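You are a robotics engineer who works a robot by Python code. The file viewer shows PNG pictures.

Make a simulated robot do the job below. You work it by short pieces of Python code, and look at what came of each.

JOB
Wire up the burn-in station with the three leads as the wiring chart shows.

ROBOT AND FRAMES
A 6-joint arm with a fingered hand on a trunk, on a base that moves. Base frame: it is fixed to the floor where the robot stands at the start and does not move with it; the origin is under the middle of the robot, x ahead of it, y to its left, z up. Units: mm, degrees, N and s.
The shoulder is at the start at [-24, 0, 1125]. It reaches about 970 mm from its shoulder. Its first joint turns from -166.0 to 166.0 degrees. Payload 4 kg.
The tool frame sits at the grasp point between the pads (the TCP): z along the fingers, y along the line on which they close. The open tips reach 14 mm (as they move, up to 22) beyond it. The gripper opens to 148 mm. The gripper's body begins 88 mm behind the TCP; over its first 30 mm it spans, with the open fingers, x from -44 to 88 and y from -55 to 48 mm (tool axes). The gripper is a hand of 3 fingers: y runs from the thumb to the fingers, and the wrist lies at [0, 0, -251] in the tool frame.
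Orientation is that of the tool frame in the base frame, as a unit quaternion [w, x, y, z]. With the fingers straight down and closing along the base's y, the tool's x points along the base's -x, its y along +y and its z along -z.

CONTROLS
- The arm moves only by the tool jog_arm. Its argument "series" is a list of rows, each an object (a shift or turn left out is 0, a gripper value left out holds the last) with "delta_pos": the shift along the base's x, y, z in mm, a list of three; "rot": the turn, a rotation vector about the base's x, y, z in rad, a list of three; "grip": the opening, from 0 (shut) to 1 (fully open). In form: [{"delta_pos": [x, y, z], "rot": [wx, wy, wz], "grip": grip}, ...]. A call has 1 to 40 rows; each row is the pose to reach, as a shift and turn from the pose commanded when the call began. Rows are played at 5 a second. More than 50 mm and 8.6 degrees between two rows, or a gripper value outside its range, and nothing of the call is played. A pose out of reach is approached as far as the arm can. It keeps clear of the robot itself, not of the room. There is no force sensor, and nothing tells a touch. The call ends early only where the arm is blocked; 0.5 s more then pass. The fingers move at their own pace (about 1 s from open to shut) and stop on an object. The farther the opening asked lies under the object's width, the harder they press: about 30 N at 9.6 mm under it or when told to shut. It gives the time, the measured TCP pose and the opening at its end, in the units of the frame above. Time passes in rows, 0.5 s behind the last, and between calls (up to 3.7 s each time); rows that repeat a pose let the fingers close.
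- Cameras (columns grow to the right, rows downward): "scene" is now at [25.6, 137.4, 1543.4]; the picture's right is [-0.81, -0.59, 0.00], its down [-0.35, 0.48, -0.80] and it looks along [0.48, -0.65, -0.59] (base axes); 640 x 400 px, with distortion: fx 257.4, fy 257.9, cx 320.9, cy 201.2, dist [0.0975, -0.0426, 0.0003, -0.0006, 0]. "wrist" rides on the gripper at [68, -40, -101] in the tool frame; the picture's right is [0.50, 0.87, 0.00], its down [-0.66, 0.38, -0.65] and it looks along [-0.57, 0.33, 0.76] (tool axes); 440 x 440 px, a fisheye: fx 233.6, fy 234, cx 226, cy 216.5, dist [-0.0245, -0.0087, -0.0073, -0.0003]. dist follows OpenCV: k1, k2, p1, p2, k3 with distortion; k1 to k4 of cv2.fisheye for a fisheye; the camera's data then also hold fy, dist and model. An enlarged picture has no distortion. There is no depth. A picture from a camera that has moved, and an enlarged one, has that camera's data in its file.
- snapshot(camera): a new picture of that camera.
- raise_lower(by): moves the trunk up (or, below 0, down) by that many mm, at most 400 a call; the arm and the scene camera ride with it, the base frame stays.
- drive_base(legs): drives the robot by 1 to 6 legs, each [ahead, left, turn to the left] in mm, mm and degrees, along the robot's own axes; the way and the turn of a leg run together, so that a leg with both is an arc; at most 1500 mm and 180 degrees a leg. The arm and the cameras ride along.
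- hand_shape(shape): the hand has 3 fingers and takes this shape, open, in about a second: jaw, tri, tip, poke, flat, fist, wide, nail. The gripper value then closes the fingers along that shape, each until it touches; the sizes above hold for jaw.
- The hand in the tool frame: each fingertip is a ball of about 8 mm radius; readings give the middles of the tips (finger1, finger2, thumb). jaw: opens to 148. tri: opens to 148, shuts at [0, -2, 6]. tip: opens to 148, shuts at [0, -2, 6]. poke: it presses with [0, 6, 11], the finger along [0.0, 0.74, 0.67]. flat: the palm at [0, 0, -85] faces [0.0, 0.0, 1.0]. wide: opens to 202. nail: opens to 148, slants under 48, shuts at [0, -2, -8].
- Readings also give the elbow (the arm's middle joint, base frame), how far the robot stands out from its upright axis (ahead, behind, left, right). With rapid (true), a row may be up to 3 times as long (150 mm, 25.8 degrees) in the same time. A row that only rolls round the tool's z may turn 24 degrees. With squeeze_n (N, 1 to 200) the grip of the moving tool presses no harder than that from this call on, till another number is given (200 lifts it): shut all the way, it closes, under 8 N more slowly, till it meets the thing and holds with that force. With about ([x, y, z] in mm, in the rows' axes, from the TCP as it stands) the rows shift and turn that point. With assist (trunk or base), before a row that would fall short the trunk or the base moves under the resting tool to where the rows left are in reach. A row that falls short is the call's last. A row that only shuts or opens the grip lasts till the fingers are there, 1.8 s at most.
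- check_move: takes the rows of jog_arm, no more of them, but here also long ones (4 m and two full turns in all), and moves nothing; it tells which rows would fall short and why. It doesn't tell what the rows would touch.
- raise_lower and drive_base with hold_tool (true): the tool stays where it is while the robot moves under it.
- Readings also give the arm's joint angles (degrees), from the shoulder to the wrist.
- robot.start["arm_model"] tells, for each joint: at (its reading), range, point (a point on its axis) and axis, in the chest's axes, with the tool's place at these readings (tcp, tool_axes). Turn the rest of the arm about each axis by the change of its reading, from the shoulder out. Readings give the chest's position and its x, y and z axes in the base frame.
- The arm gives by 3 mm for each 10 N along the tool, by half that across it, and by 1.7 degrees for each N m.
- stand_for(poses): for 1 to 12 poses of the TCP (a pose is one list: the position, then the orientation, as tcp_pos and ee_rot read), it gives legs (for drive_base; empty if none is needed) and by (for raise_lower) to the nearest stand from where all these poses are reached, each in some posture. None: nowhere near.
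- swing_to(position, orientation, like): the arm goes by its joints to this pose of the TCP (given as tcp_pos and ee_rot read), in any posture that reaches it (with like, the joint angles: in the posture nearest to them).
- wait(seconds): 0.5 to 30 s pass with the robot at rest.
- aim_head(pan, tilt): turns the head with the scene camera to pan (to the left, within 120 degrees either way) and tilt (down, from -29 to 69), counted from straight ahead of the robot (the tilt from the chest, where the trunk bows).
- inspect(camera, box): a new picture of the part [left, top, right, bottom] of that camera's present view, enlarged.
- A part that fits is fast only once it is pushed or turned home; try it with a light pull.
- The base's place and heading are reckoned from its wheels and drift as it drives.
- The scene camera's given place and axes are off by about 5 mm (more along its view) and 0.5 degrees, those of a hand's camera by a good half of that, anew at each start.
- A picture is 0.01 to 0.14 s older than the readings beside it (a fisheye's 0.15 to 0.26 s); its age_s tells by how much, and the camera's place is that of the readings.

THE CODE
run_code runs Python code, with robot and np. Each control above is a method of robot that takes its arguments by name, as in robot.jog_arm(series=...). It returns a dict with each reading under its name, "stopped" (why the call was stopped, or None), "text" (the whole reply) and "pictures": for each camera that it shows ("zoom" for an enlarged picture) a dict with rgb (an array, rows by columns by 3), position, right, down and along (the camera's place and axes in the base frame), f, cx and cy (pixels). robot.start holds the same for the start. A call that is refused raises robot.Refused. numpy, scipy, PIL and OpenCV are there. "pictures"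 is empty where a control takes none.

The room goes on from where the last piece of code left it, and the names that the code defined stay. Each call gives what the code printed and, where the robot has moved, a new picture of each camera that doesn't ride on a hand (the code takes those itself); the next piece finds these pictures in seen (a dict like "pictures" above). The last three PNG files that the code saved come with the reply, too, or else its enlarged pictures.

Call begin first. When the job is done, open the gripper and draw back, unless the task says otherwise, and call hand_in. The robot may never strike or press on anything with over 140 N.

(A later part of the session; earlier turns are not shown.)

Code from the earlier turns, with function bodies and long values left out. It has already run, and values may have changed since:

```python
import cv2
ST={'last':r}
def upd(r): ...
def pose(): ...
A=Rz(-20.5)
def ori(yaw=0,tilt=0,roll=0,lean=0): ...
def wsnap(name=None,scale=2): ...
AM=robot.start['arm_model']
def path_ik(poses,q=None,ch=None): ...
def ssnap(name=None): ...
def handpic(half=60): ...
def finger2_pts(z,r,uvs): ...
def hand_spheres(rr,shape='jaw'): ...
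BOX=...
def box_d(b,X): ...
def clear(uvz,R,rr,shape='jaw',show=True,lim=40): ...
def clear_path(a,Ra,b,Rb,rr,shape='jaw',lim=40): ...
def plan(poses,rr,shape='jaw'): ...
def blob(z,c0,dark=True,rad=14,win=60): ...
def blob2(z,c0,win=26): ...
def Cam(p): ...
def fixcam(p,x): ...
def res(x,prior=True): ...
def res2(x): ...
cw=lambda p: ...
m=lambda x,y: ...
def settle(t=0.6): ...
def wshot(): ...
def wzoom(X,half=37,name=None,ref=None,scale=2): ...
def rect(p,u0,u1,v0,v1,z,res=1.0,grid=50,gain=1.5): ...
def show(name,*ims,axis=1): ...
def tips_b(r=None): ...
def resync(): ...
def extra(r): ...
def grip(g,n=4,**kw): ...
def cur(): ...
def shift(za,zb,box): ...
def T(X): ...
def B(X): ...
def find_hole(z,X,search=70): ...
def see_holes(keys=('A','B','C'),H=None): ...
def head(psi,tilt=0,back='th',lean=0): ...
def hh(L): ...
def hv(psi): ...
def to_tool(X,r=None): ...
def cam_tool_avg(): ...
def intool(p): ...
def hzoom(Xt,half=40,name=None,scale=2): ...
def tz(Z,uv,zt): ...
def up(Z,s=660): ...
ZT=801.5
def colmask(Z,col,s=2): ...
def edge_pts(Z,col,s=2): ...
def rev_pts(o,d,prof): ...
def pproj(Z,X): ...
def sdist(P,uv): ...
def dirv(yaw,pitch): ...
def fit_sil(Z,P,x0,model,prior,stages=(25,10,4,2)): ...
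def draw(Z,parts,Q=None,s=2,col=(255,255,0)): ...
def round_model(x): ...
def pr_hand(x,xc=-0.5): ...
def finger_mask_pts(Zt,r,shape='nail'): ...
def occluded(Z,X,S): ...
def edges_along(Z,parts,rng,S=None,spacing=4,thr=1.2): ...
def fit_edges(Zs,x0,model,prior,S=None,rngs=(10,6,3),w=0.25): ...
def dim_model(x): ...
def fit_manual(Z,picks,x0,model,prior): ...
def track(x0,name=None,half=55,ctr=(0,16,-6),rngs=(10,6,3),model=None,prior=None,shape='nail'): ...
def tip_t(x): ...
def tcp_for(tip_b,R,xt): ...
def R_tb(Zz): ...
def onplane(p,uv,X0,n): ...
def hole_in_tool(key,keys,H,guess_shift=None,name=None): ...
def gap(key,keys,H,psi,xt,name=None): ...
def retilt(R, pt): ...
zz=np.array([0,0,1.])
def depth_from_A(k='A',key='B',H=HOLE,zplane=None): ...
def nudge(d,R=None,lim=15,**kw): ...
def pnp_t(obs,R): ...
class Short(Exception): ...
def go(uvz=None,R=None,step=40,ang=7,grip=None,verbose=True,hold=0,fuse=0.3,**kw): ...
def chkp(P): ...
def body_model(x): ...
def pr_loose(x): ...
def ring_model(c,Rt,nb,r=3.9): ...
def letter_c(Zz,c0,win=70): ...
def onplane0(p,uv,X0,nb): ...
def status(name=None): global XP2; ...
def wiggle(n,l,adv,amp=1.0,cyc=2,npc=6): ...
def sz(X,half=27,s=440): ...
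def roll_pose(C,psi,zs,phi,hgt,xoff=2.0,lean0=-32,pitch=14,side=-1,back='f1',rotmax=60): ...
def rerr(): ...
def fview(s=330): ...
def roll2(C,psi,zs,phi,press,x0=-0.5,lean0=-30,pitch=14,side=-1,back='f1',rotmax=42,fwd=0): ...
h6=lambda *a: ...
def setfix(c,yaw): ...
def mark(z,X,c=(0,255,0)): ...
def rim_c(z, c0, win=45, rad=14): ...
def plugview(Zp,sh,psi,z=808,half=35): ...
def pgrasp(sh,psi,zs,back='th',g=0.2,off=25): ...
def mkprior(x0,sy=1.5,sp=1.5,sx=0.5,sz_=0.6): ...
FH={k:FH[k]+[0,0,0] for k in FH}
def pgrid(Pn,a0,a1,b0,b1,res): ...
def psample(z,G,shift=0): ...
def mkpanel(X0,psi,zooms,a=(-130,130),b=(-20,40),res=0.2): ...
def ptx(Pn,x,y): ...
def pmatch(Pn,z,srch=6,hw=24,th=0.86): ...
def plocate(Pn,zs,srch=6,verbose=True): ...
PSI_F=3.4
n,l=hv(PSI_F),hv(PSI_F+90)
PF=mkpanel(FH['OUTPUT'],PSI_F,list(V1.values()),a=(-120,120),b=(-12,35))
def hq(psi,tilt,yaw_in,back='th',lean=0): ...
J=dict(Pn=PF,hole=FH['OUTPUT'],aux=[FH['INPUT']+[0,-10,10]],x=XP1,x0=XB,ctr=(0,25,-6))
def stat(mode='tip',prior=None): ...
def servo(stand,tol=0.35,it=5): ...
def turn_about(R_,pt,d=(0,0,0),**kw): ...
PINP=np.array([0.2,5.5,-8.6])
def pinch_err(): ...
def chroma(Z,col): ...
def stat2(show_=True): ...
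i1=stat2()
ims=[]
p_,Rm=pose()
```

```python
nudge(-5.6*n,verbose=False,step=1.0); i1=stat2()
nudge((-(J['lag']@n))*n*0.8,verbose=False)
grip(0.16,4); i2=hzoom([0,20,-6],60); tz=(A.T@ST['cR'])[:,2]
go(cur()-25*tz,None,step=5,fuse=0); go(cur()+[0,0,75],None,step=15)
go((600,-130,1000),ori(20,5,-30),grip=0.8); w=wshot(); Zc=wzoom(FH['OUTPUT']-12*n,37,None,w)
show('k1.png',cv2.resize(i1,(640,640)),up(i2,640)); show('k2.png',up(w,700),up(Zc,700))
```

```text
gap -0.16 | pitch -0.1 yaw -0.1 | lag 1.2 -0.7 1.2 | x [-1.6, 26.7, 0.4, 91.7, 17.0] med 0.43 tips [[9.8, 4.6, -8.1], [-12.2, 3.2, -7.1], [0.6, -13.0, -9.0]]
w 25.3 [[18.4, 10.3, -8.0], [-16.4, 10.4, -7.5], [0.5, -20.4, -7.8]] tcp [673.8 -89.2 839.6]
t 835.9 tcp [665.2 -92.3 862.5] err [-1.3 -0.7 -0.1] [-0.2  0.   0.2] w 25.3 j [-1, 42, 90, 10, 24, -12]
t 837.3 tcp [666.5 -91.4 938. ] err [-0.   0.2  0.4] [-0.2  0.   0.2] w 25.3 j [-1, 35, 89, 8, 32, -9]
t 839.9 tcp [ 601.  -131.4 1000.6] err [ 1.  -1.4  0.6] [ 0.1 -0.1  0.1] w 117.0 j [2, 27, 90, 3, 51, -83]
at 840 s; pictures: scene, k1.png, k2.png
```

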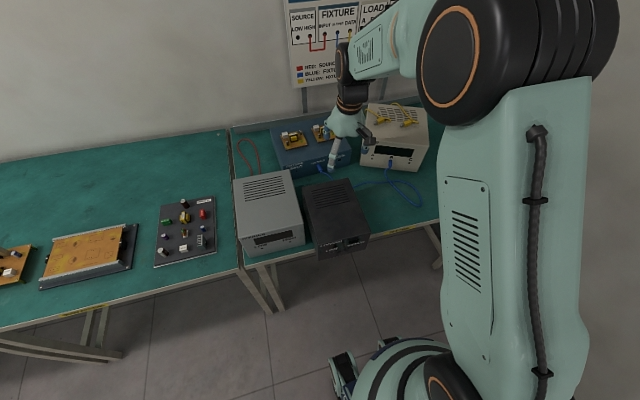

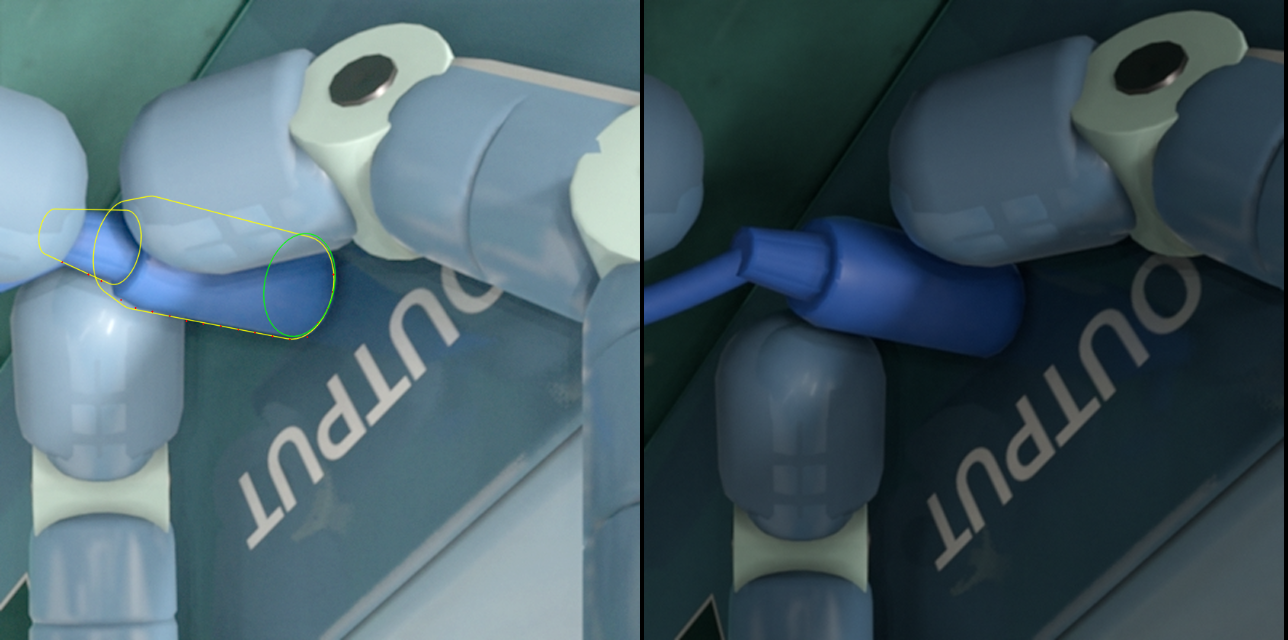

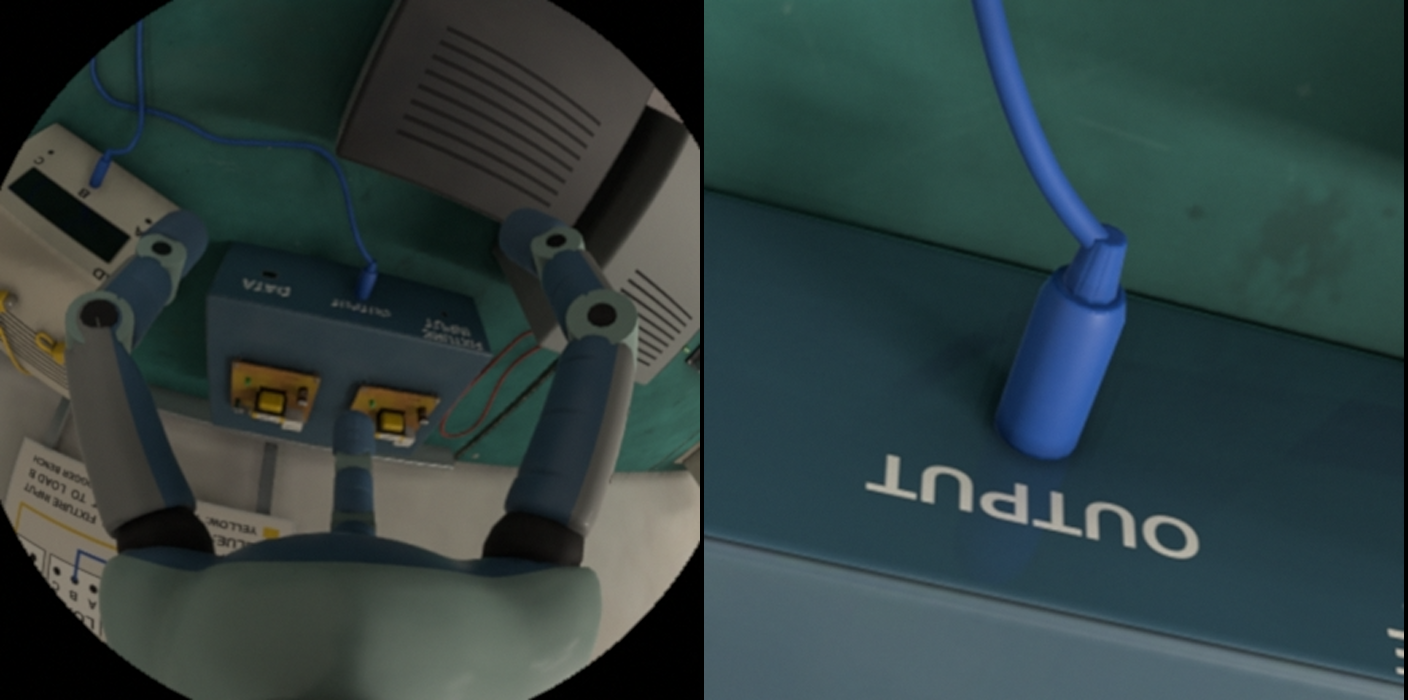

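```python
print(AM['range'])
go((580,-90,1060),ori(0,0,-30))
r=upd(robot.drive_base(legs=[[25,125,0]])); resync(); print(r['stopped'],r['robot x, y, heading'],T(np.r_[r['robot x, y, heading'][:2],0]),cur())
w=wshot(); PF['shift']=np.zeros(3); zs=[wzoom(FH['INPUT']+[0,0,10],37,None,w),wzoom(FH['DATA']+[0,0,10],37,None,w)]
plocate(PF,zs,srch=9)
P=[((680,120,1020),ori(-60,0,-30)),((705,150,960),head(-180,0,'f1'))]; plan(P,40,'nail'); chkp(P)
```

```text
[[-164.0, 164.0], [-84.0, 118.0], [0.0, 0.0], [2.0, 147.0], [-164.0, 164.0], [-115.0, 115.0], [-172.0, 172.0]]
t 841.5 tcp [ 579.2  -90.1 1060.3] err [-0.8 -0.1  0.3] [-0.1 -0.2  0.2] w 117.1 j [-4, 23, 85, -1, 64, -56]
None [71.5, -32.7, -20.0] [79.3 -2.9  0. ] [ 604.8   34.9 1061.3]
   panel: n=16 span -21..111 rms 0.06 shift [-1.4  1.6 -1.8]
[ 680.  120. 1020.] [-11.   39.6   0.   63.   -1.5  70.   11.9] True
   clear {}
[705. 150. 960.] [-13.   49.    0.   55.   -1.8  68.6  74.1] True
   clear {}
7 every row is in reach
at 844 s; pictures: scene, 1255_zoom.png, 1256_zoom.png
```

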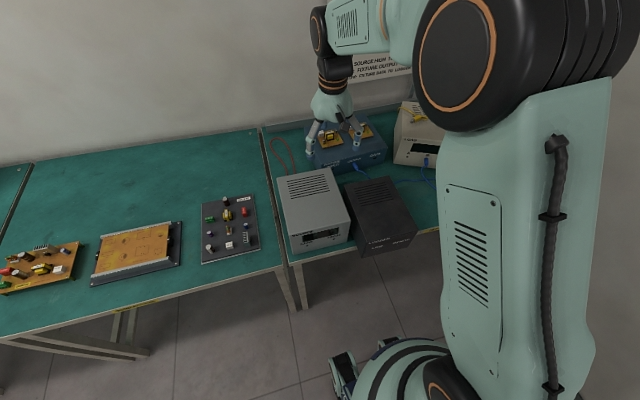

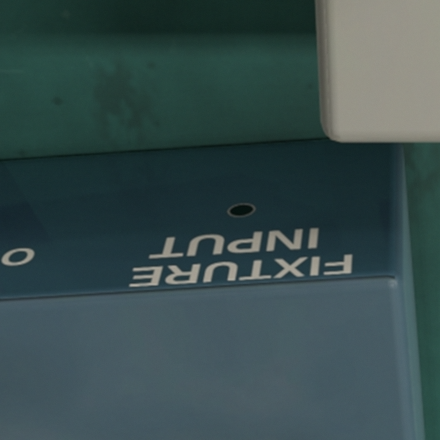

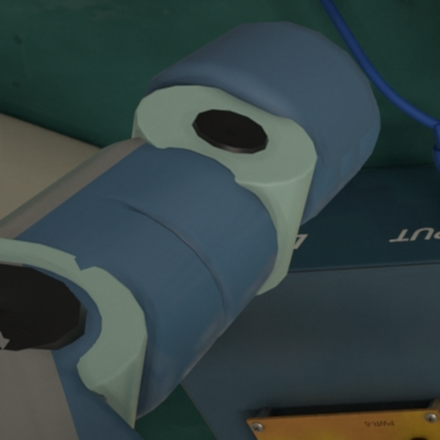

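```python
for a,R_ in P: go(a,R_)
Wr=wshot(); Zr1=wzoom([700,150,808],50,None,Wr)
show('k1.png',up(Wr,700),rect(Wr,600,1000,0,300,806,0.5,20)); show('k2.png',rect(Zr1,650,770,90,210,808,0.15,10))
```

```text
t 846.5 tcp [ 678.5  120.8 1017.3] err [-1.5  0.8 -2.7] [ 0.  0. -0.] w 117.1 j [-11, 40, 63, -2, 70, 12]
t 849.2 tcp [706.5 149.1 959.6] err [ 1.5 -0.9 -0.4] [ 0.1  0.3 -0.1] w 117.1 j [-13, 49, 54, -2, 69, 74]
at 850 s; pictures: scene, k1.png, k2.png
```

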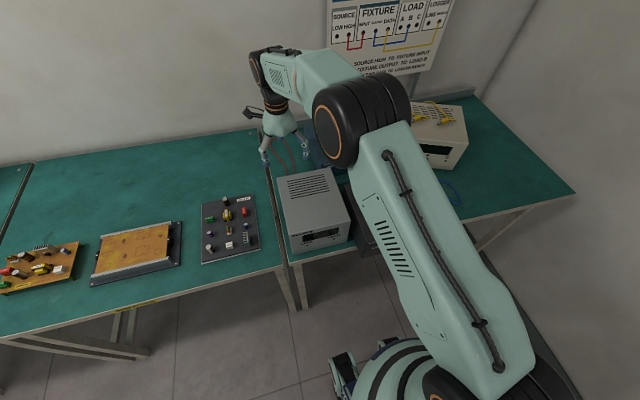

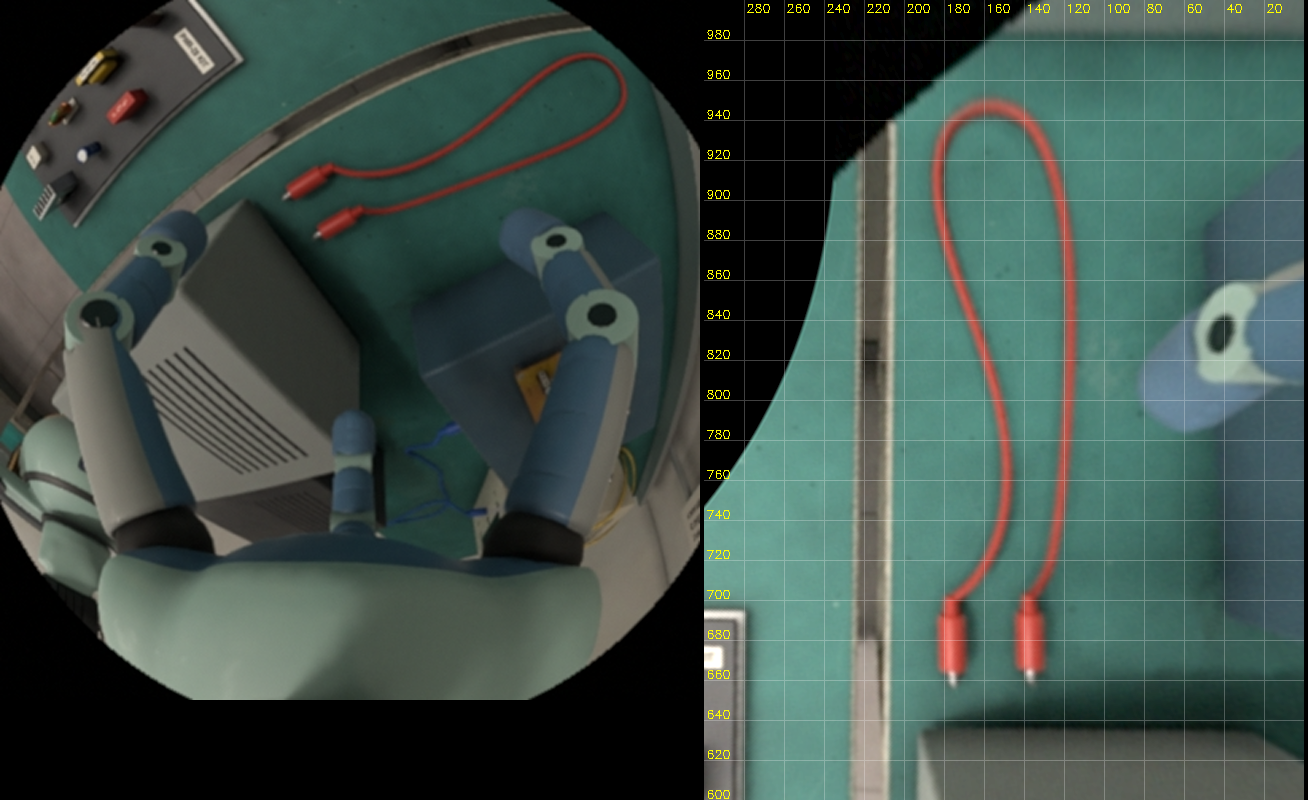

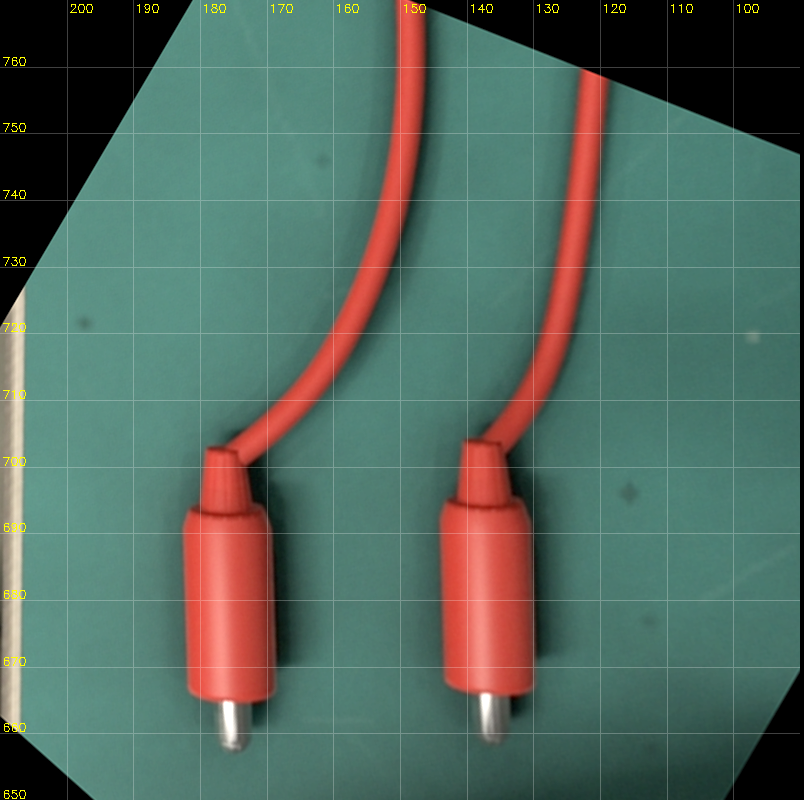

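```python
BOX['source']['c']=[535.5,106.5]
upd(robot.hand_shape(shape='jaw')); resync()
for lean in (8,-8):
    R_=head(-89,0,'th',lean); print(lean,(A.T@R_)[:,2])
R_=head(-89,0,'th',8 if (A.T@head(-89,0,'th',8))[0,2]<0 else -8)
a=tcp_for((681,136.8-5.5,810.5),R_,np.array([0,0,6.]))
P=[(a+[15,0,130],R_),(a+[0,0,45],R_),(a,R_)]; plan(P,23,'jaw'); chkp(P)
go(P[0][0],R_,grip=0.2); go(P[1][0],R_,step=15); w=wshot(); Zp=wzoom([685,150,808],50,None,w); print(tips_b())
show('k1.png',up(Zp,700),rect(Zp,640,740,100,200,808,0.15,10))
```

```text
8 [ 0.1  0.  -1. ]
-8 [-0.1 -0.  -1. ]
[696.8 131.3 946.4] [-10.9  55.2   0.   45.1   0.   80.1 100.5] True
   clear {'source': (33.2, 'f2.2')}
[681.8 131.3 861.4] [-11.   58.1   0.   53.9   0.   68.4 100.5] True
   clear {'source': (1.8, 'f2.0')}
[681.8 131.3 816.4] [-10.9  62.4   0.   52.8   0.   65.2 100.4] True
   clear {'source': (1.8, 'f2.0'), 'table': (-3.1, 'f1.2')}
4 every row is in reach
t 852.2 tcp [695.7 131.4 948.2] err [-1.2  0.1  1.8] [-0.2  0.1 -0.2] w 69.8 j [-11, 55, 46, 0, 80, 101]
t 854.1 tcp [681.7 132.4 861.8] err [-0.1  1.1  0.4] [-0.3  0.3  0.1] w 29.4 j [-11, 58, 54, 0, 69, 101]
[[701.4 121.3 851.8]
 [663.8 120.7 857. ]
 [680.2 155.4 855.4]]
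at 855 s; pictures: scene, k1.png
```

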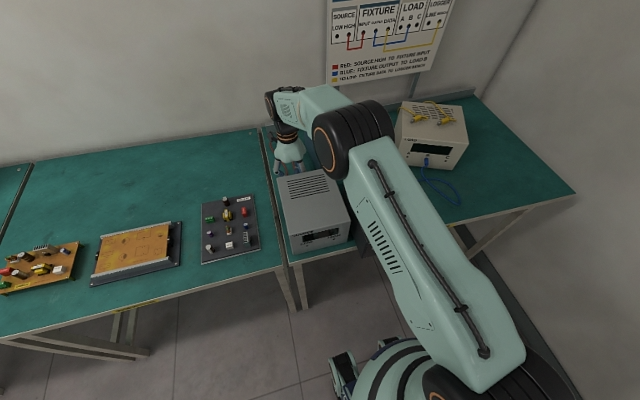

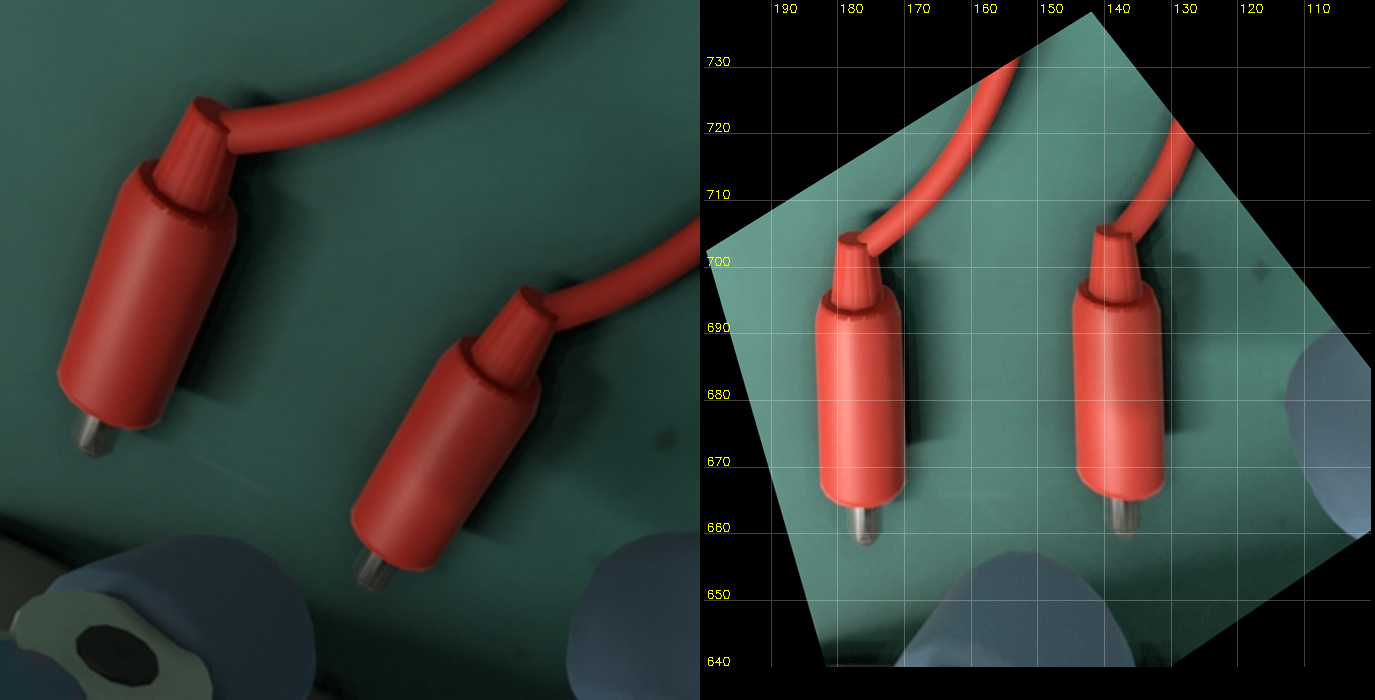

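```python
R_=head(-89,0,'th',-5); a=tcp_for((684,132.6,811),R_,np.array([0,0,6.])); clear(a,R_,23,'jaw')
go(a+[0,0,20],R_,step=8,hold=1); go(a,R_,step=4,hold=1,fuse=0); settle(); print(tips_b()); Z0=hzoom([0,0,6],55)
grip(0,6,squeeze_n=5); Z1=hzoom([0,0,6],55)
nudge([0,0,4],step=2); go(cur()+[14,-34,0],None,step=5,fuse=0); nudge([0,0,-4],step=2); Z2=hzoom([0,0,6],55)
show('k1.png',up(Z0,600),up(Z1,600),up(Z2,600))
```

```text
{'source': (2.2, 'f2.0'), 'table': (-1.5, 'f1.2')}
t 855.8 tcp [687.  132.3 838.4] err [ 2.5 -0.3  1.4] [-0.1  0.3  0.7] w 30.5 j [-11, 58, 57, -1, 62, 101]
t 857.3 tcp [685.6 132.8 818.8] err [1.  0.2 1.8] [-0.2  0.3  0.5] w 29.8 j [-11, 60, 57, -1, 61, 101]
[[705.5 121.9 810.1]
 [666.5 121.5 814.9]
 [684.  155.9 812.5]]
w 13.3 [[10.3, 7.4, 5.7], [-8.2, 6.8, 5.4], [0.1, -14.9, 6.1]] tcp [683.1 132.9 815.9]
t 860.4 tcp [682.7 133.2 818.9] err [-1.8  0.6 -2.1] [-0.1 -0.4  0.3] w 13.5 j [-11, 59, 59, -1, 59, 101]
t 862.4 tcp [696.   98.6 820.5] err [-2.5 -0.  -0.5] [-0.1 -0.4  0.3] w 13.5 j [-8, 60, 56, -1, 61, 98]
t 863.2 tcp [696.7  97.5 817.3] err [-1.8 -1.1  0.3] [-0.1 -0.4  0.1] w 13.1 j [-8, 61, 56, -1, 61, 98]
at 863 s; pictures: scene, k1.png
```

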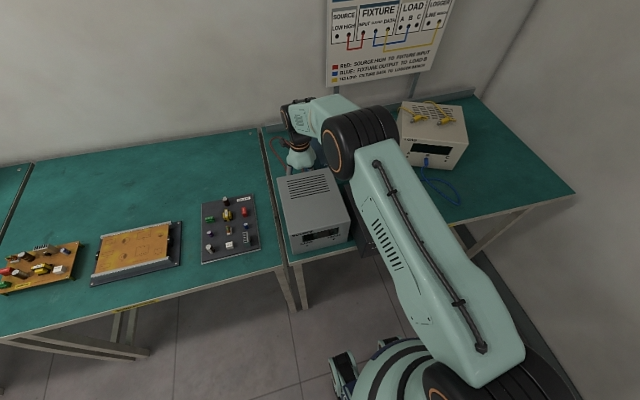

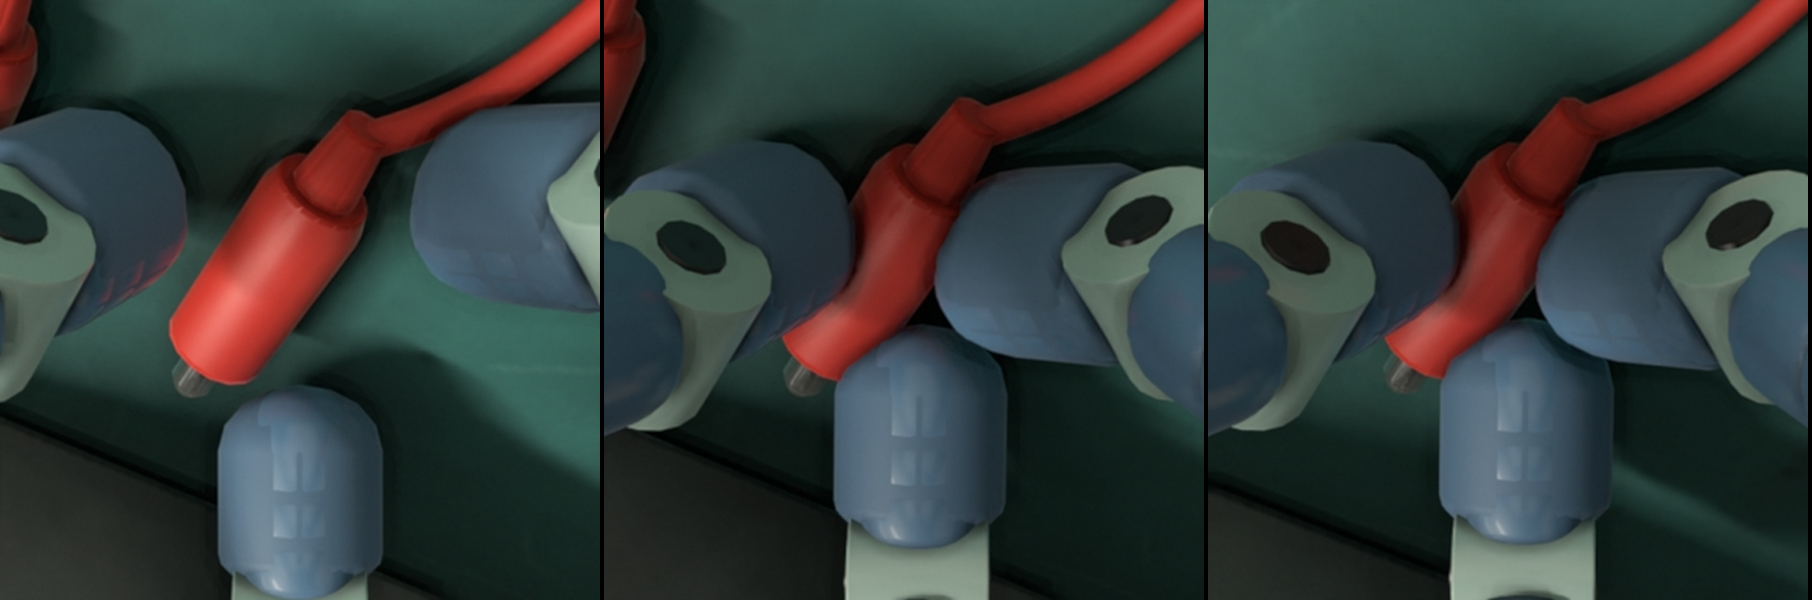

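```python
grip(0.18,4); go(cur()+[4,0,40],None,step=8,fuse=0); go((715,110,960),head(-180,0,'f1'))
upd(robot.hand_shape(shape='nail')); resync()
sh=np.array([682,103,808.]); psi=-179
P=[(np.r_[(sh-25*hv(psi))[:2],875],head(psi,0,'f1'))]; plan(P,23,'nail')
go(None,None,grip=0.2,hold=4); go(*P[0],step=20); w=wshot(); Zp=wzoom(sh-14*hv(psi),37,None,w)
show('k1.png',up(Zp,700),plugview(Zp,sh,psi)); clear(np.r_[(sh-25*hv(psi))[:2],799],head(psi,0,'f1'),23,'nail')
```

```text
w 26.4 [[18.7, 11.1, 5.7], [-17.8, 11.3, 6.7], [-0.4, -22.4, 6.2]] tcp [696.7  98.6 815.7]
t 866.2 tcp [702.6 100.2 857.8] err [0.  1.5 0.8] [-0.1 -0.4  0.3] w 26.1 j [-8, 58, 54, -1, 65, 98]
t 867.6 tcp [711.4 111.5 959.7] err [-3.6  1.5 -0.3] [ 0.3 -0.4  0.3] w 26.1 j [-10, 48, 56, -1, 68, 70]
[707.  103.4 875. ] [-8.8 53.6  0.  60.4 -1.4 58.5 69. ] True
   clear {'source': (32.5, 'th.0'), 'fixture': (23.1, 'f2.1')}
t 871.8 tcp [711.4 111.4 959.3] err [0.1 0.  0. ] [0. 0. 0.] w 30.4 j [-9, 48, 56, -1, 68, 70]
t 873.2 tcp [709.  100.7 874. ] err [ 2.  -2.7 -1. ] [-0.4  0.1  0.1] w 30.4 j [-9, 54, 59, -2, 59, 69]
{'source': (23.0, 'palm'), 'fixture': (12.9, 'f2.0'), 'table': (-3.8, 'f1.2')}
at 874 s; pictures: scene, k1.png
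```

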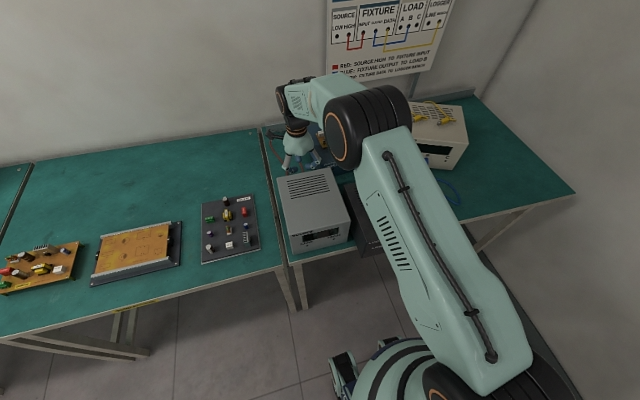

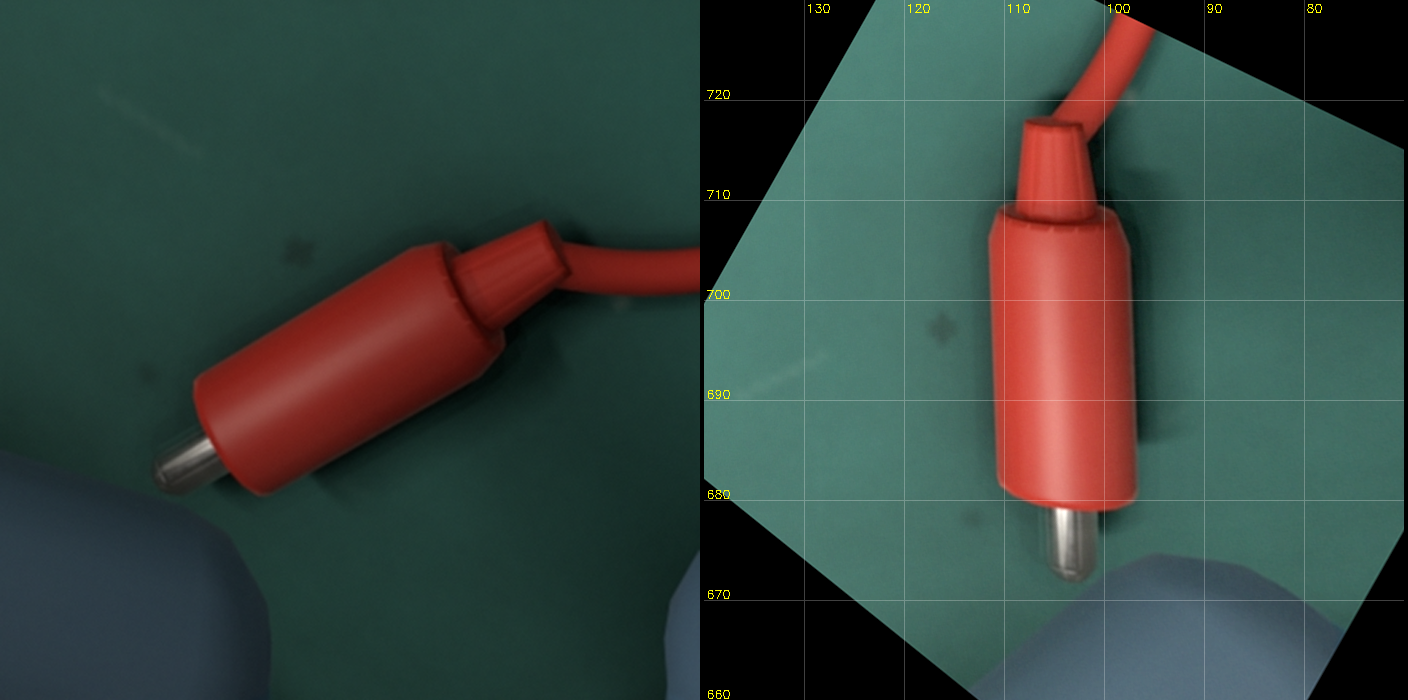

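```python
def mkprior(x0,sy=1.5,sp=1.5,sx=0.5,sz_=0.6):
    y0={'th':90,'f1':210,'f2':330}[J['back']]; e=dirv(y0,0); s=dirv(y0-90,0)
    def pinch(x):
        d=dirv(x[3],x[4]); o=np.array(x[:3]); return o+d*(5.5-o@e)/(d@e)
    p0=pinch(x0)
    def pr(x):
        q=pinch(x)-p0; return [q@s/sx,q[2]/sz_,(x[3]-x0[3])/sy,(x[4]-x0[4])/sp]
    return pr
def pinch_err():
    e=dirv({'th':90,'f1':210,'f2':330}[J['back']],0); x=J['x']; d=dirv(*x[3:]); pin=x[:3]+d*(5.5-x[:3]@e)/(d@e)
    v=J['Rt'].T@(J['Ht']-pin); n=J['Pn']['n']; return v-(v@n)*n
J=dict(back='f1',col='r',fl=(1,2)); eF=dirv(210,0); J['ctr']=tuple(25*eF+[0,0,-6]); PINP=5.5*eF+[0,0,-8.6]
sh=np.array([681.2,103.7,808.]); psi=-178
pgrasp(sh,psi,ZT,'f1'); settle(); cz=list(10*eF+[0,0,-6]); Z0=hzoom(cz,55)
xa,Es,dd,sd=fit_edges([intool(Z0)],np.r_[25*eF[:2],-8.8,210,0],round_model,lambda x:[x[4]/0.3,(x[2]+8.8)/5],None,rngs=(20,10,4,3)); print(xa.round(2),np.median(np.abs(dd)),ST['last']['fingertips'])
show('k1.png',draw(intool(Z0),round_model(xa),Es[0][:,:2]))
```

```text
t 875.3 tcp [707.4 105.1 826.9] err [1.3 0.5 0.4] [-0.1  0.1 -0.1] w 30.4 j [-9, 58, 59, -1, 55, 68]
t 876.8 tcp [707.6 103.9 808.7] err [ 1.4 -0.7 -0.8] [-0.1  0.1 -0.1] w 30.4 j [-9, 60, 59, -2, 54, 68]
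xy err [ 1.3 -0.8]
t 878.8 tcp [707.1 103.1 799.1] err [ 1.7 -1.4  0.6] [ 0.1  0.1 -0.1] w 30.5 j [-9, 61, 59, -1, 53, 68]
[-19.7 -12.5  -8.4 209.9  -0.1] 0.25217202412119377 [[19.6, 12.6, -7.0], [-20.0, 11.4, -7.9], [-0.2, -22.6, -7.9]]
at 879 s; pictures: scene, k1.png
```

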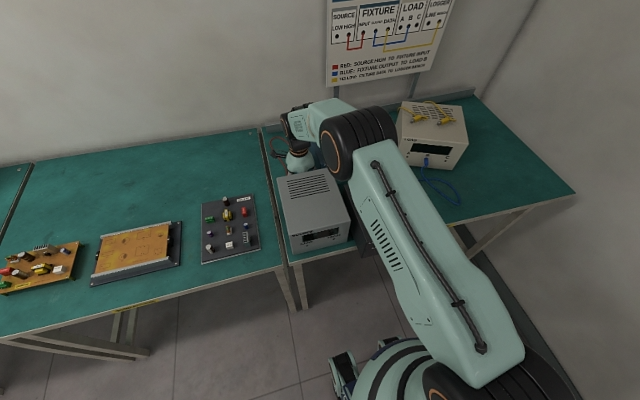

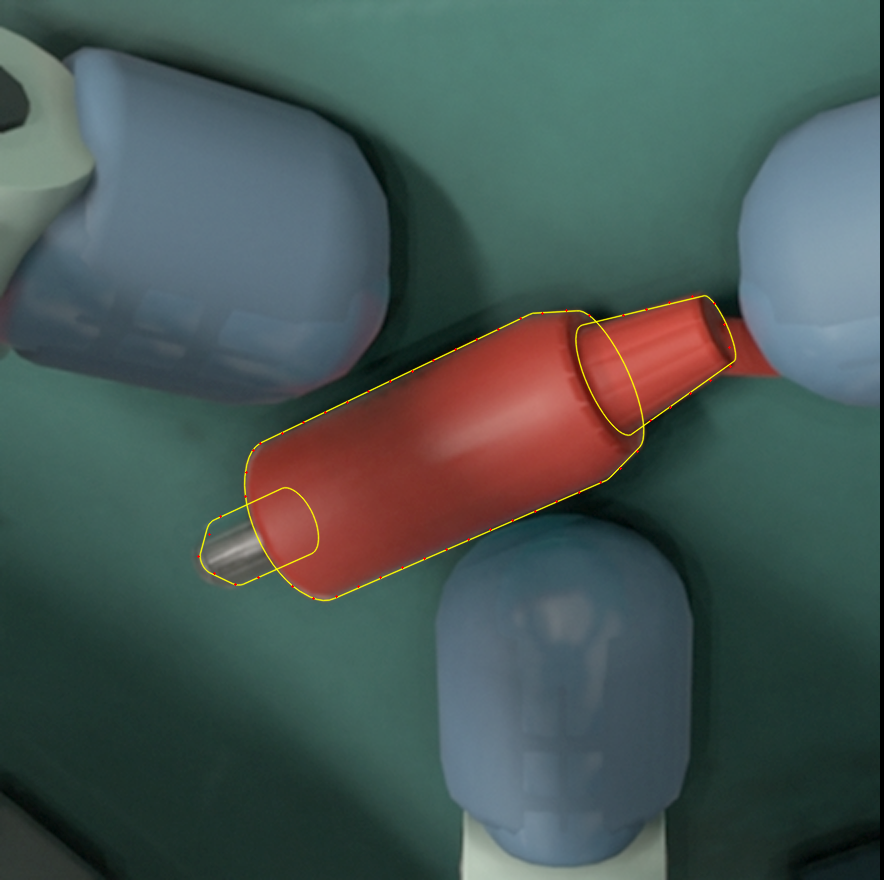

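```python
r=grip(0,6,squeeze_n=5); settle(); Z1=hzoom(cz,55); Sf=finger_mask_pts(intool(Z1),ST['last'],'nail')
xb,Es,dd,sd=fit_edges([intool(Z1)],np.r_[28.5*eF[:2],xa[2],210,0],round_model,lambda x:[x[4]/0.3,(x[2]-xa[2])/0.3],Sf,rngs=(24,12,6,3)); print(xb.round(2),xb[:2]@eF[:2],np.median(np.abs(dd)))
ib=draw(intool(Z1),round_model(xb),Es[0][:,:2])
nudge([0,0,14],step=4); grip(0,3,squeeze_n=10)
XP1,Zw,im=track(xb,prior=mkprior(xb),ctr=cz)
show('k1.png',ib,im)
```

```text
w 9.1 [[2.9, 1.5, -7.7], [-14.4, 7.7, -8.3], [-0.4, -16.7, -7.9]] tcp [707.3 103.  799.2]
[-26.1 -16.3  -8.5 204.6   0. ] 30.715637431445348 0.5907663033124209
t 883.2 tcp [706.3 105.4 813.6] err [0.9 0.8 1.1] [ 0.1  0.1 -0.1] w 5.8 j [-9, 59, 59, -2, 54, 68]
w 5.4 [[1.7, 1.2, -7.8], [-11.3, 6.0, -8.0], [-0.1, -13.4, -8.9]] tcp [706.3 105.4 813.5]
plug in hand [-24.56, -16.07, -8.22, 204.81, -0.27] med 0.76 n 34 tips [[1.7, 1.2, -7.8], [-11.3, 6.0, -8.0], [-0.1, -13.4, -8.9]]
at 885 s; pictures: scene, k1.png
```

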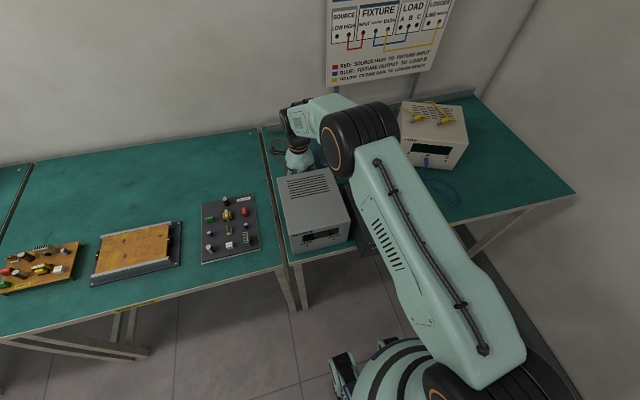

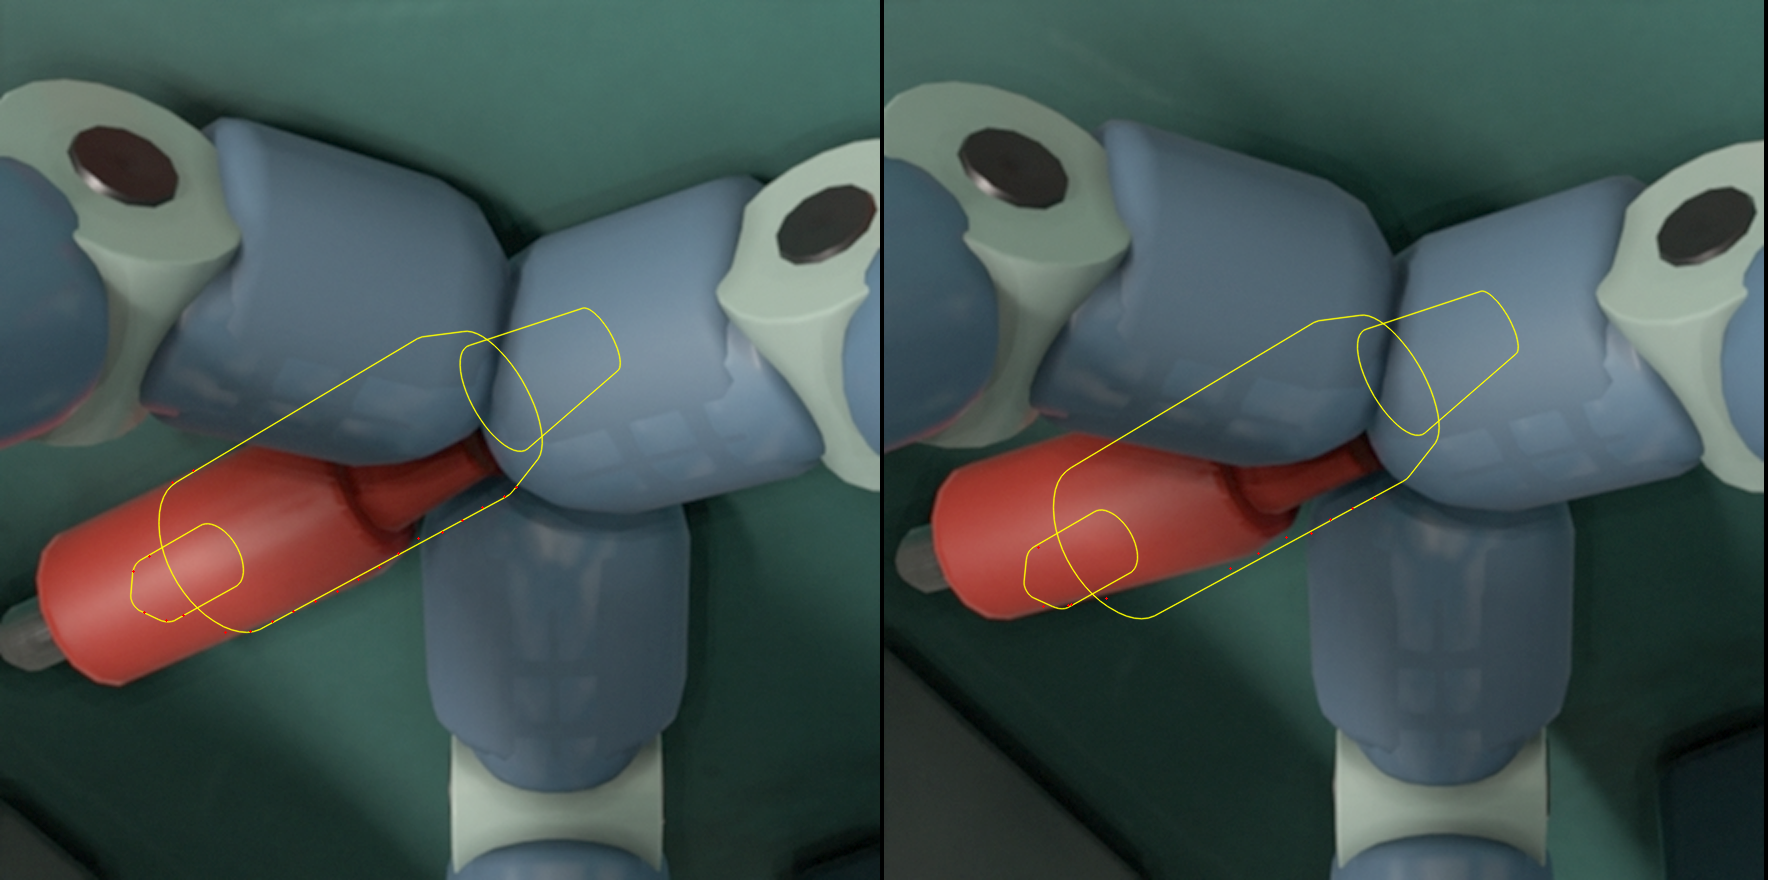

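```python
go(cur()+[12,0,0],None,step=3,fuse=0); nudge([0,0,-11.5],step=2); grip(0.2,5); go(cur()+[0,0,70],None,step=10,fuse=0)
w=wshot(); sh=np.array([678,104,808.]); Zp=wzoom(sh-14*hv(psi),37,None,w)
show('k1.png',up(Zp,700),plugview(Zp,sh,psi))
```

```text
t 885.8 tcp [719.6 103.3 812.9] err [ 2.2 -1.2  0.4] [-0.1  0.1 -0.1] w 5.5 j [-8, 62, 54, -1, 57, 68]
t 887.3 tcp [717.8 103.2 802.2] err [ 0.4 -1.4  1.2] [-0.1  0.1 -0.1] w 5.5 j [-9, 63, 54, -1, 56, 68]
w 29.2 [[20.3, 10.7, -8.0], [-19.7, 10.9, -8.5], [-0.2, -23.6, -8.5]] tcp [717.8 103.2 802.4]
t 891.0 tcp [717.  103.6 871.3] err [-0.4 -1.   0.3] [ 0.1  0.1 -0.1] w 29.2 j [-9, 56, 56, -1, 61, 68]
at 892 s; pictures: scene, k1.png
```

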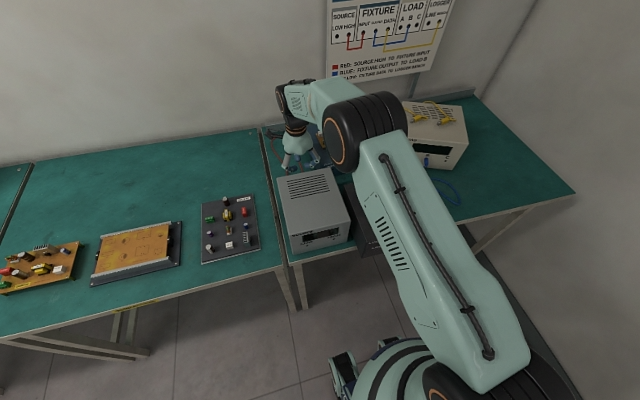

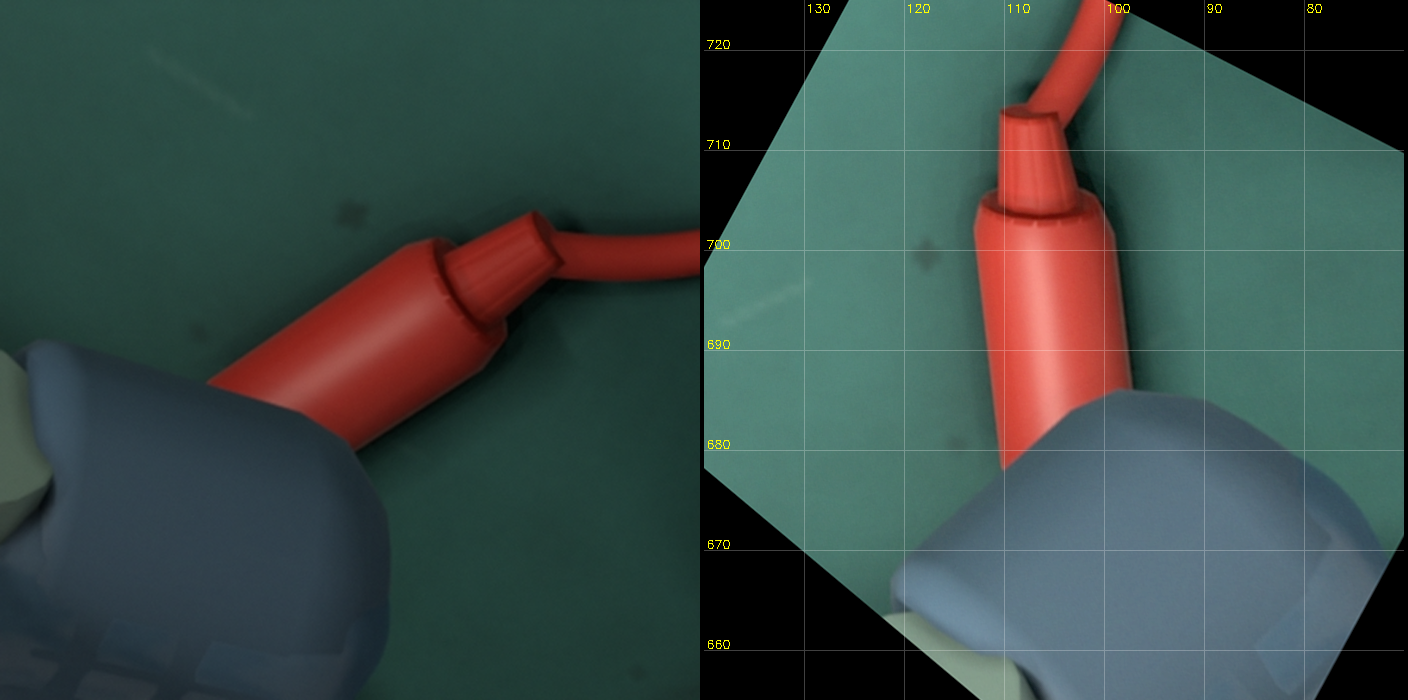

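```python
sh=np.array([677.7,103.5,808.]); psi=-173.5
pgrasp(sh,psi,ZT+1.5,'f1',off=27); settle(); Z0=hzoom(cz,55)
xa,Es,dd,sd=fit_edges([intool(Z0)],np.r_[26*eF[:2],-7.5,210,0],round_model,lambda x:[x[4]/0.3,(x[2]+7.5)/5],None,rngs=(20,10,4,3)); print(xa.round(2),xa[:2]@eF[:2],np.median(np.abs(dd)),ST['last']['fingertips'])
ia=draw(intool(Z0),round_model(xa),Es[0][:,:2])
r=grip(0.11,4,squeeze_n=8); settle(); Z1=hzoom(cz,55); print(np.linalg.norm(np.array(r['fingertips'])[:,:2],axis=1))
show('k1.png',ia,up(Z1,880))
```

```text
t 892.5 tcp [705.8 106.4 827.2] err [ 1.3 -0.2 -0.8] [-0.1  0.1 -0.3] w 29.2 j [-9, 58, 60, -2, 55, 64]
t 894.1 tcp [704.7 106.1 812.3] err [ 0.2 -0.5  1.3] [-0.1  0.1 -0.3] w 29.2 j [-9, 60, 59, -2, 54, 64]
xy err [ 0.2 -0.5]
t 895.8 tcp [705.5 106.1 800.1] err [ 1.  -0.5  0.1] [-0.1  0.1 -0.3] w 29.2 j [-9, 61, 59, -2, 53, 64]
[-25.2 -13.3  -7.5 209.9  -0.1] 28.475316364910512 0.23133177101300362 [[20.3, 10.7, -8.0], [-19.7, 10.9, -8.5], [-0.2, -23.6, -8.5]]
w 16.2 [[13.1, 8.2, -8.6], [-13.8, 8.1, -8.9], [0.6, -15.5, -7.7]] tcp [705.6 106.1 800.3]
[15.5 16.  15.5]
at 899 s; pictures: scene, k1.png
```

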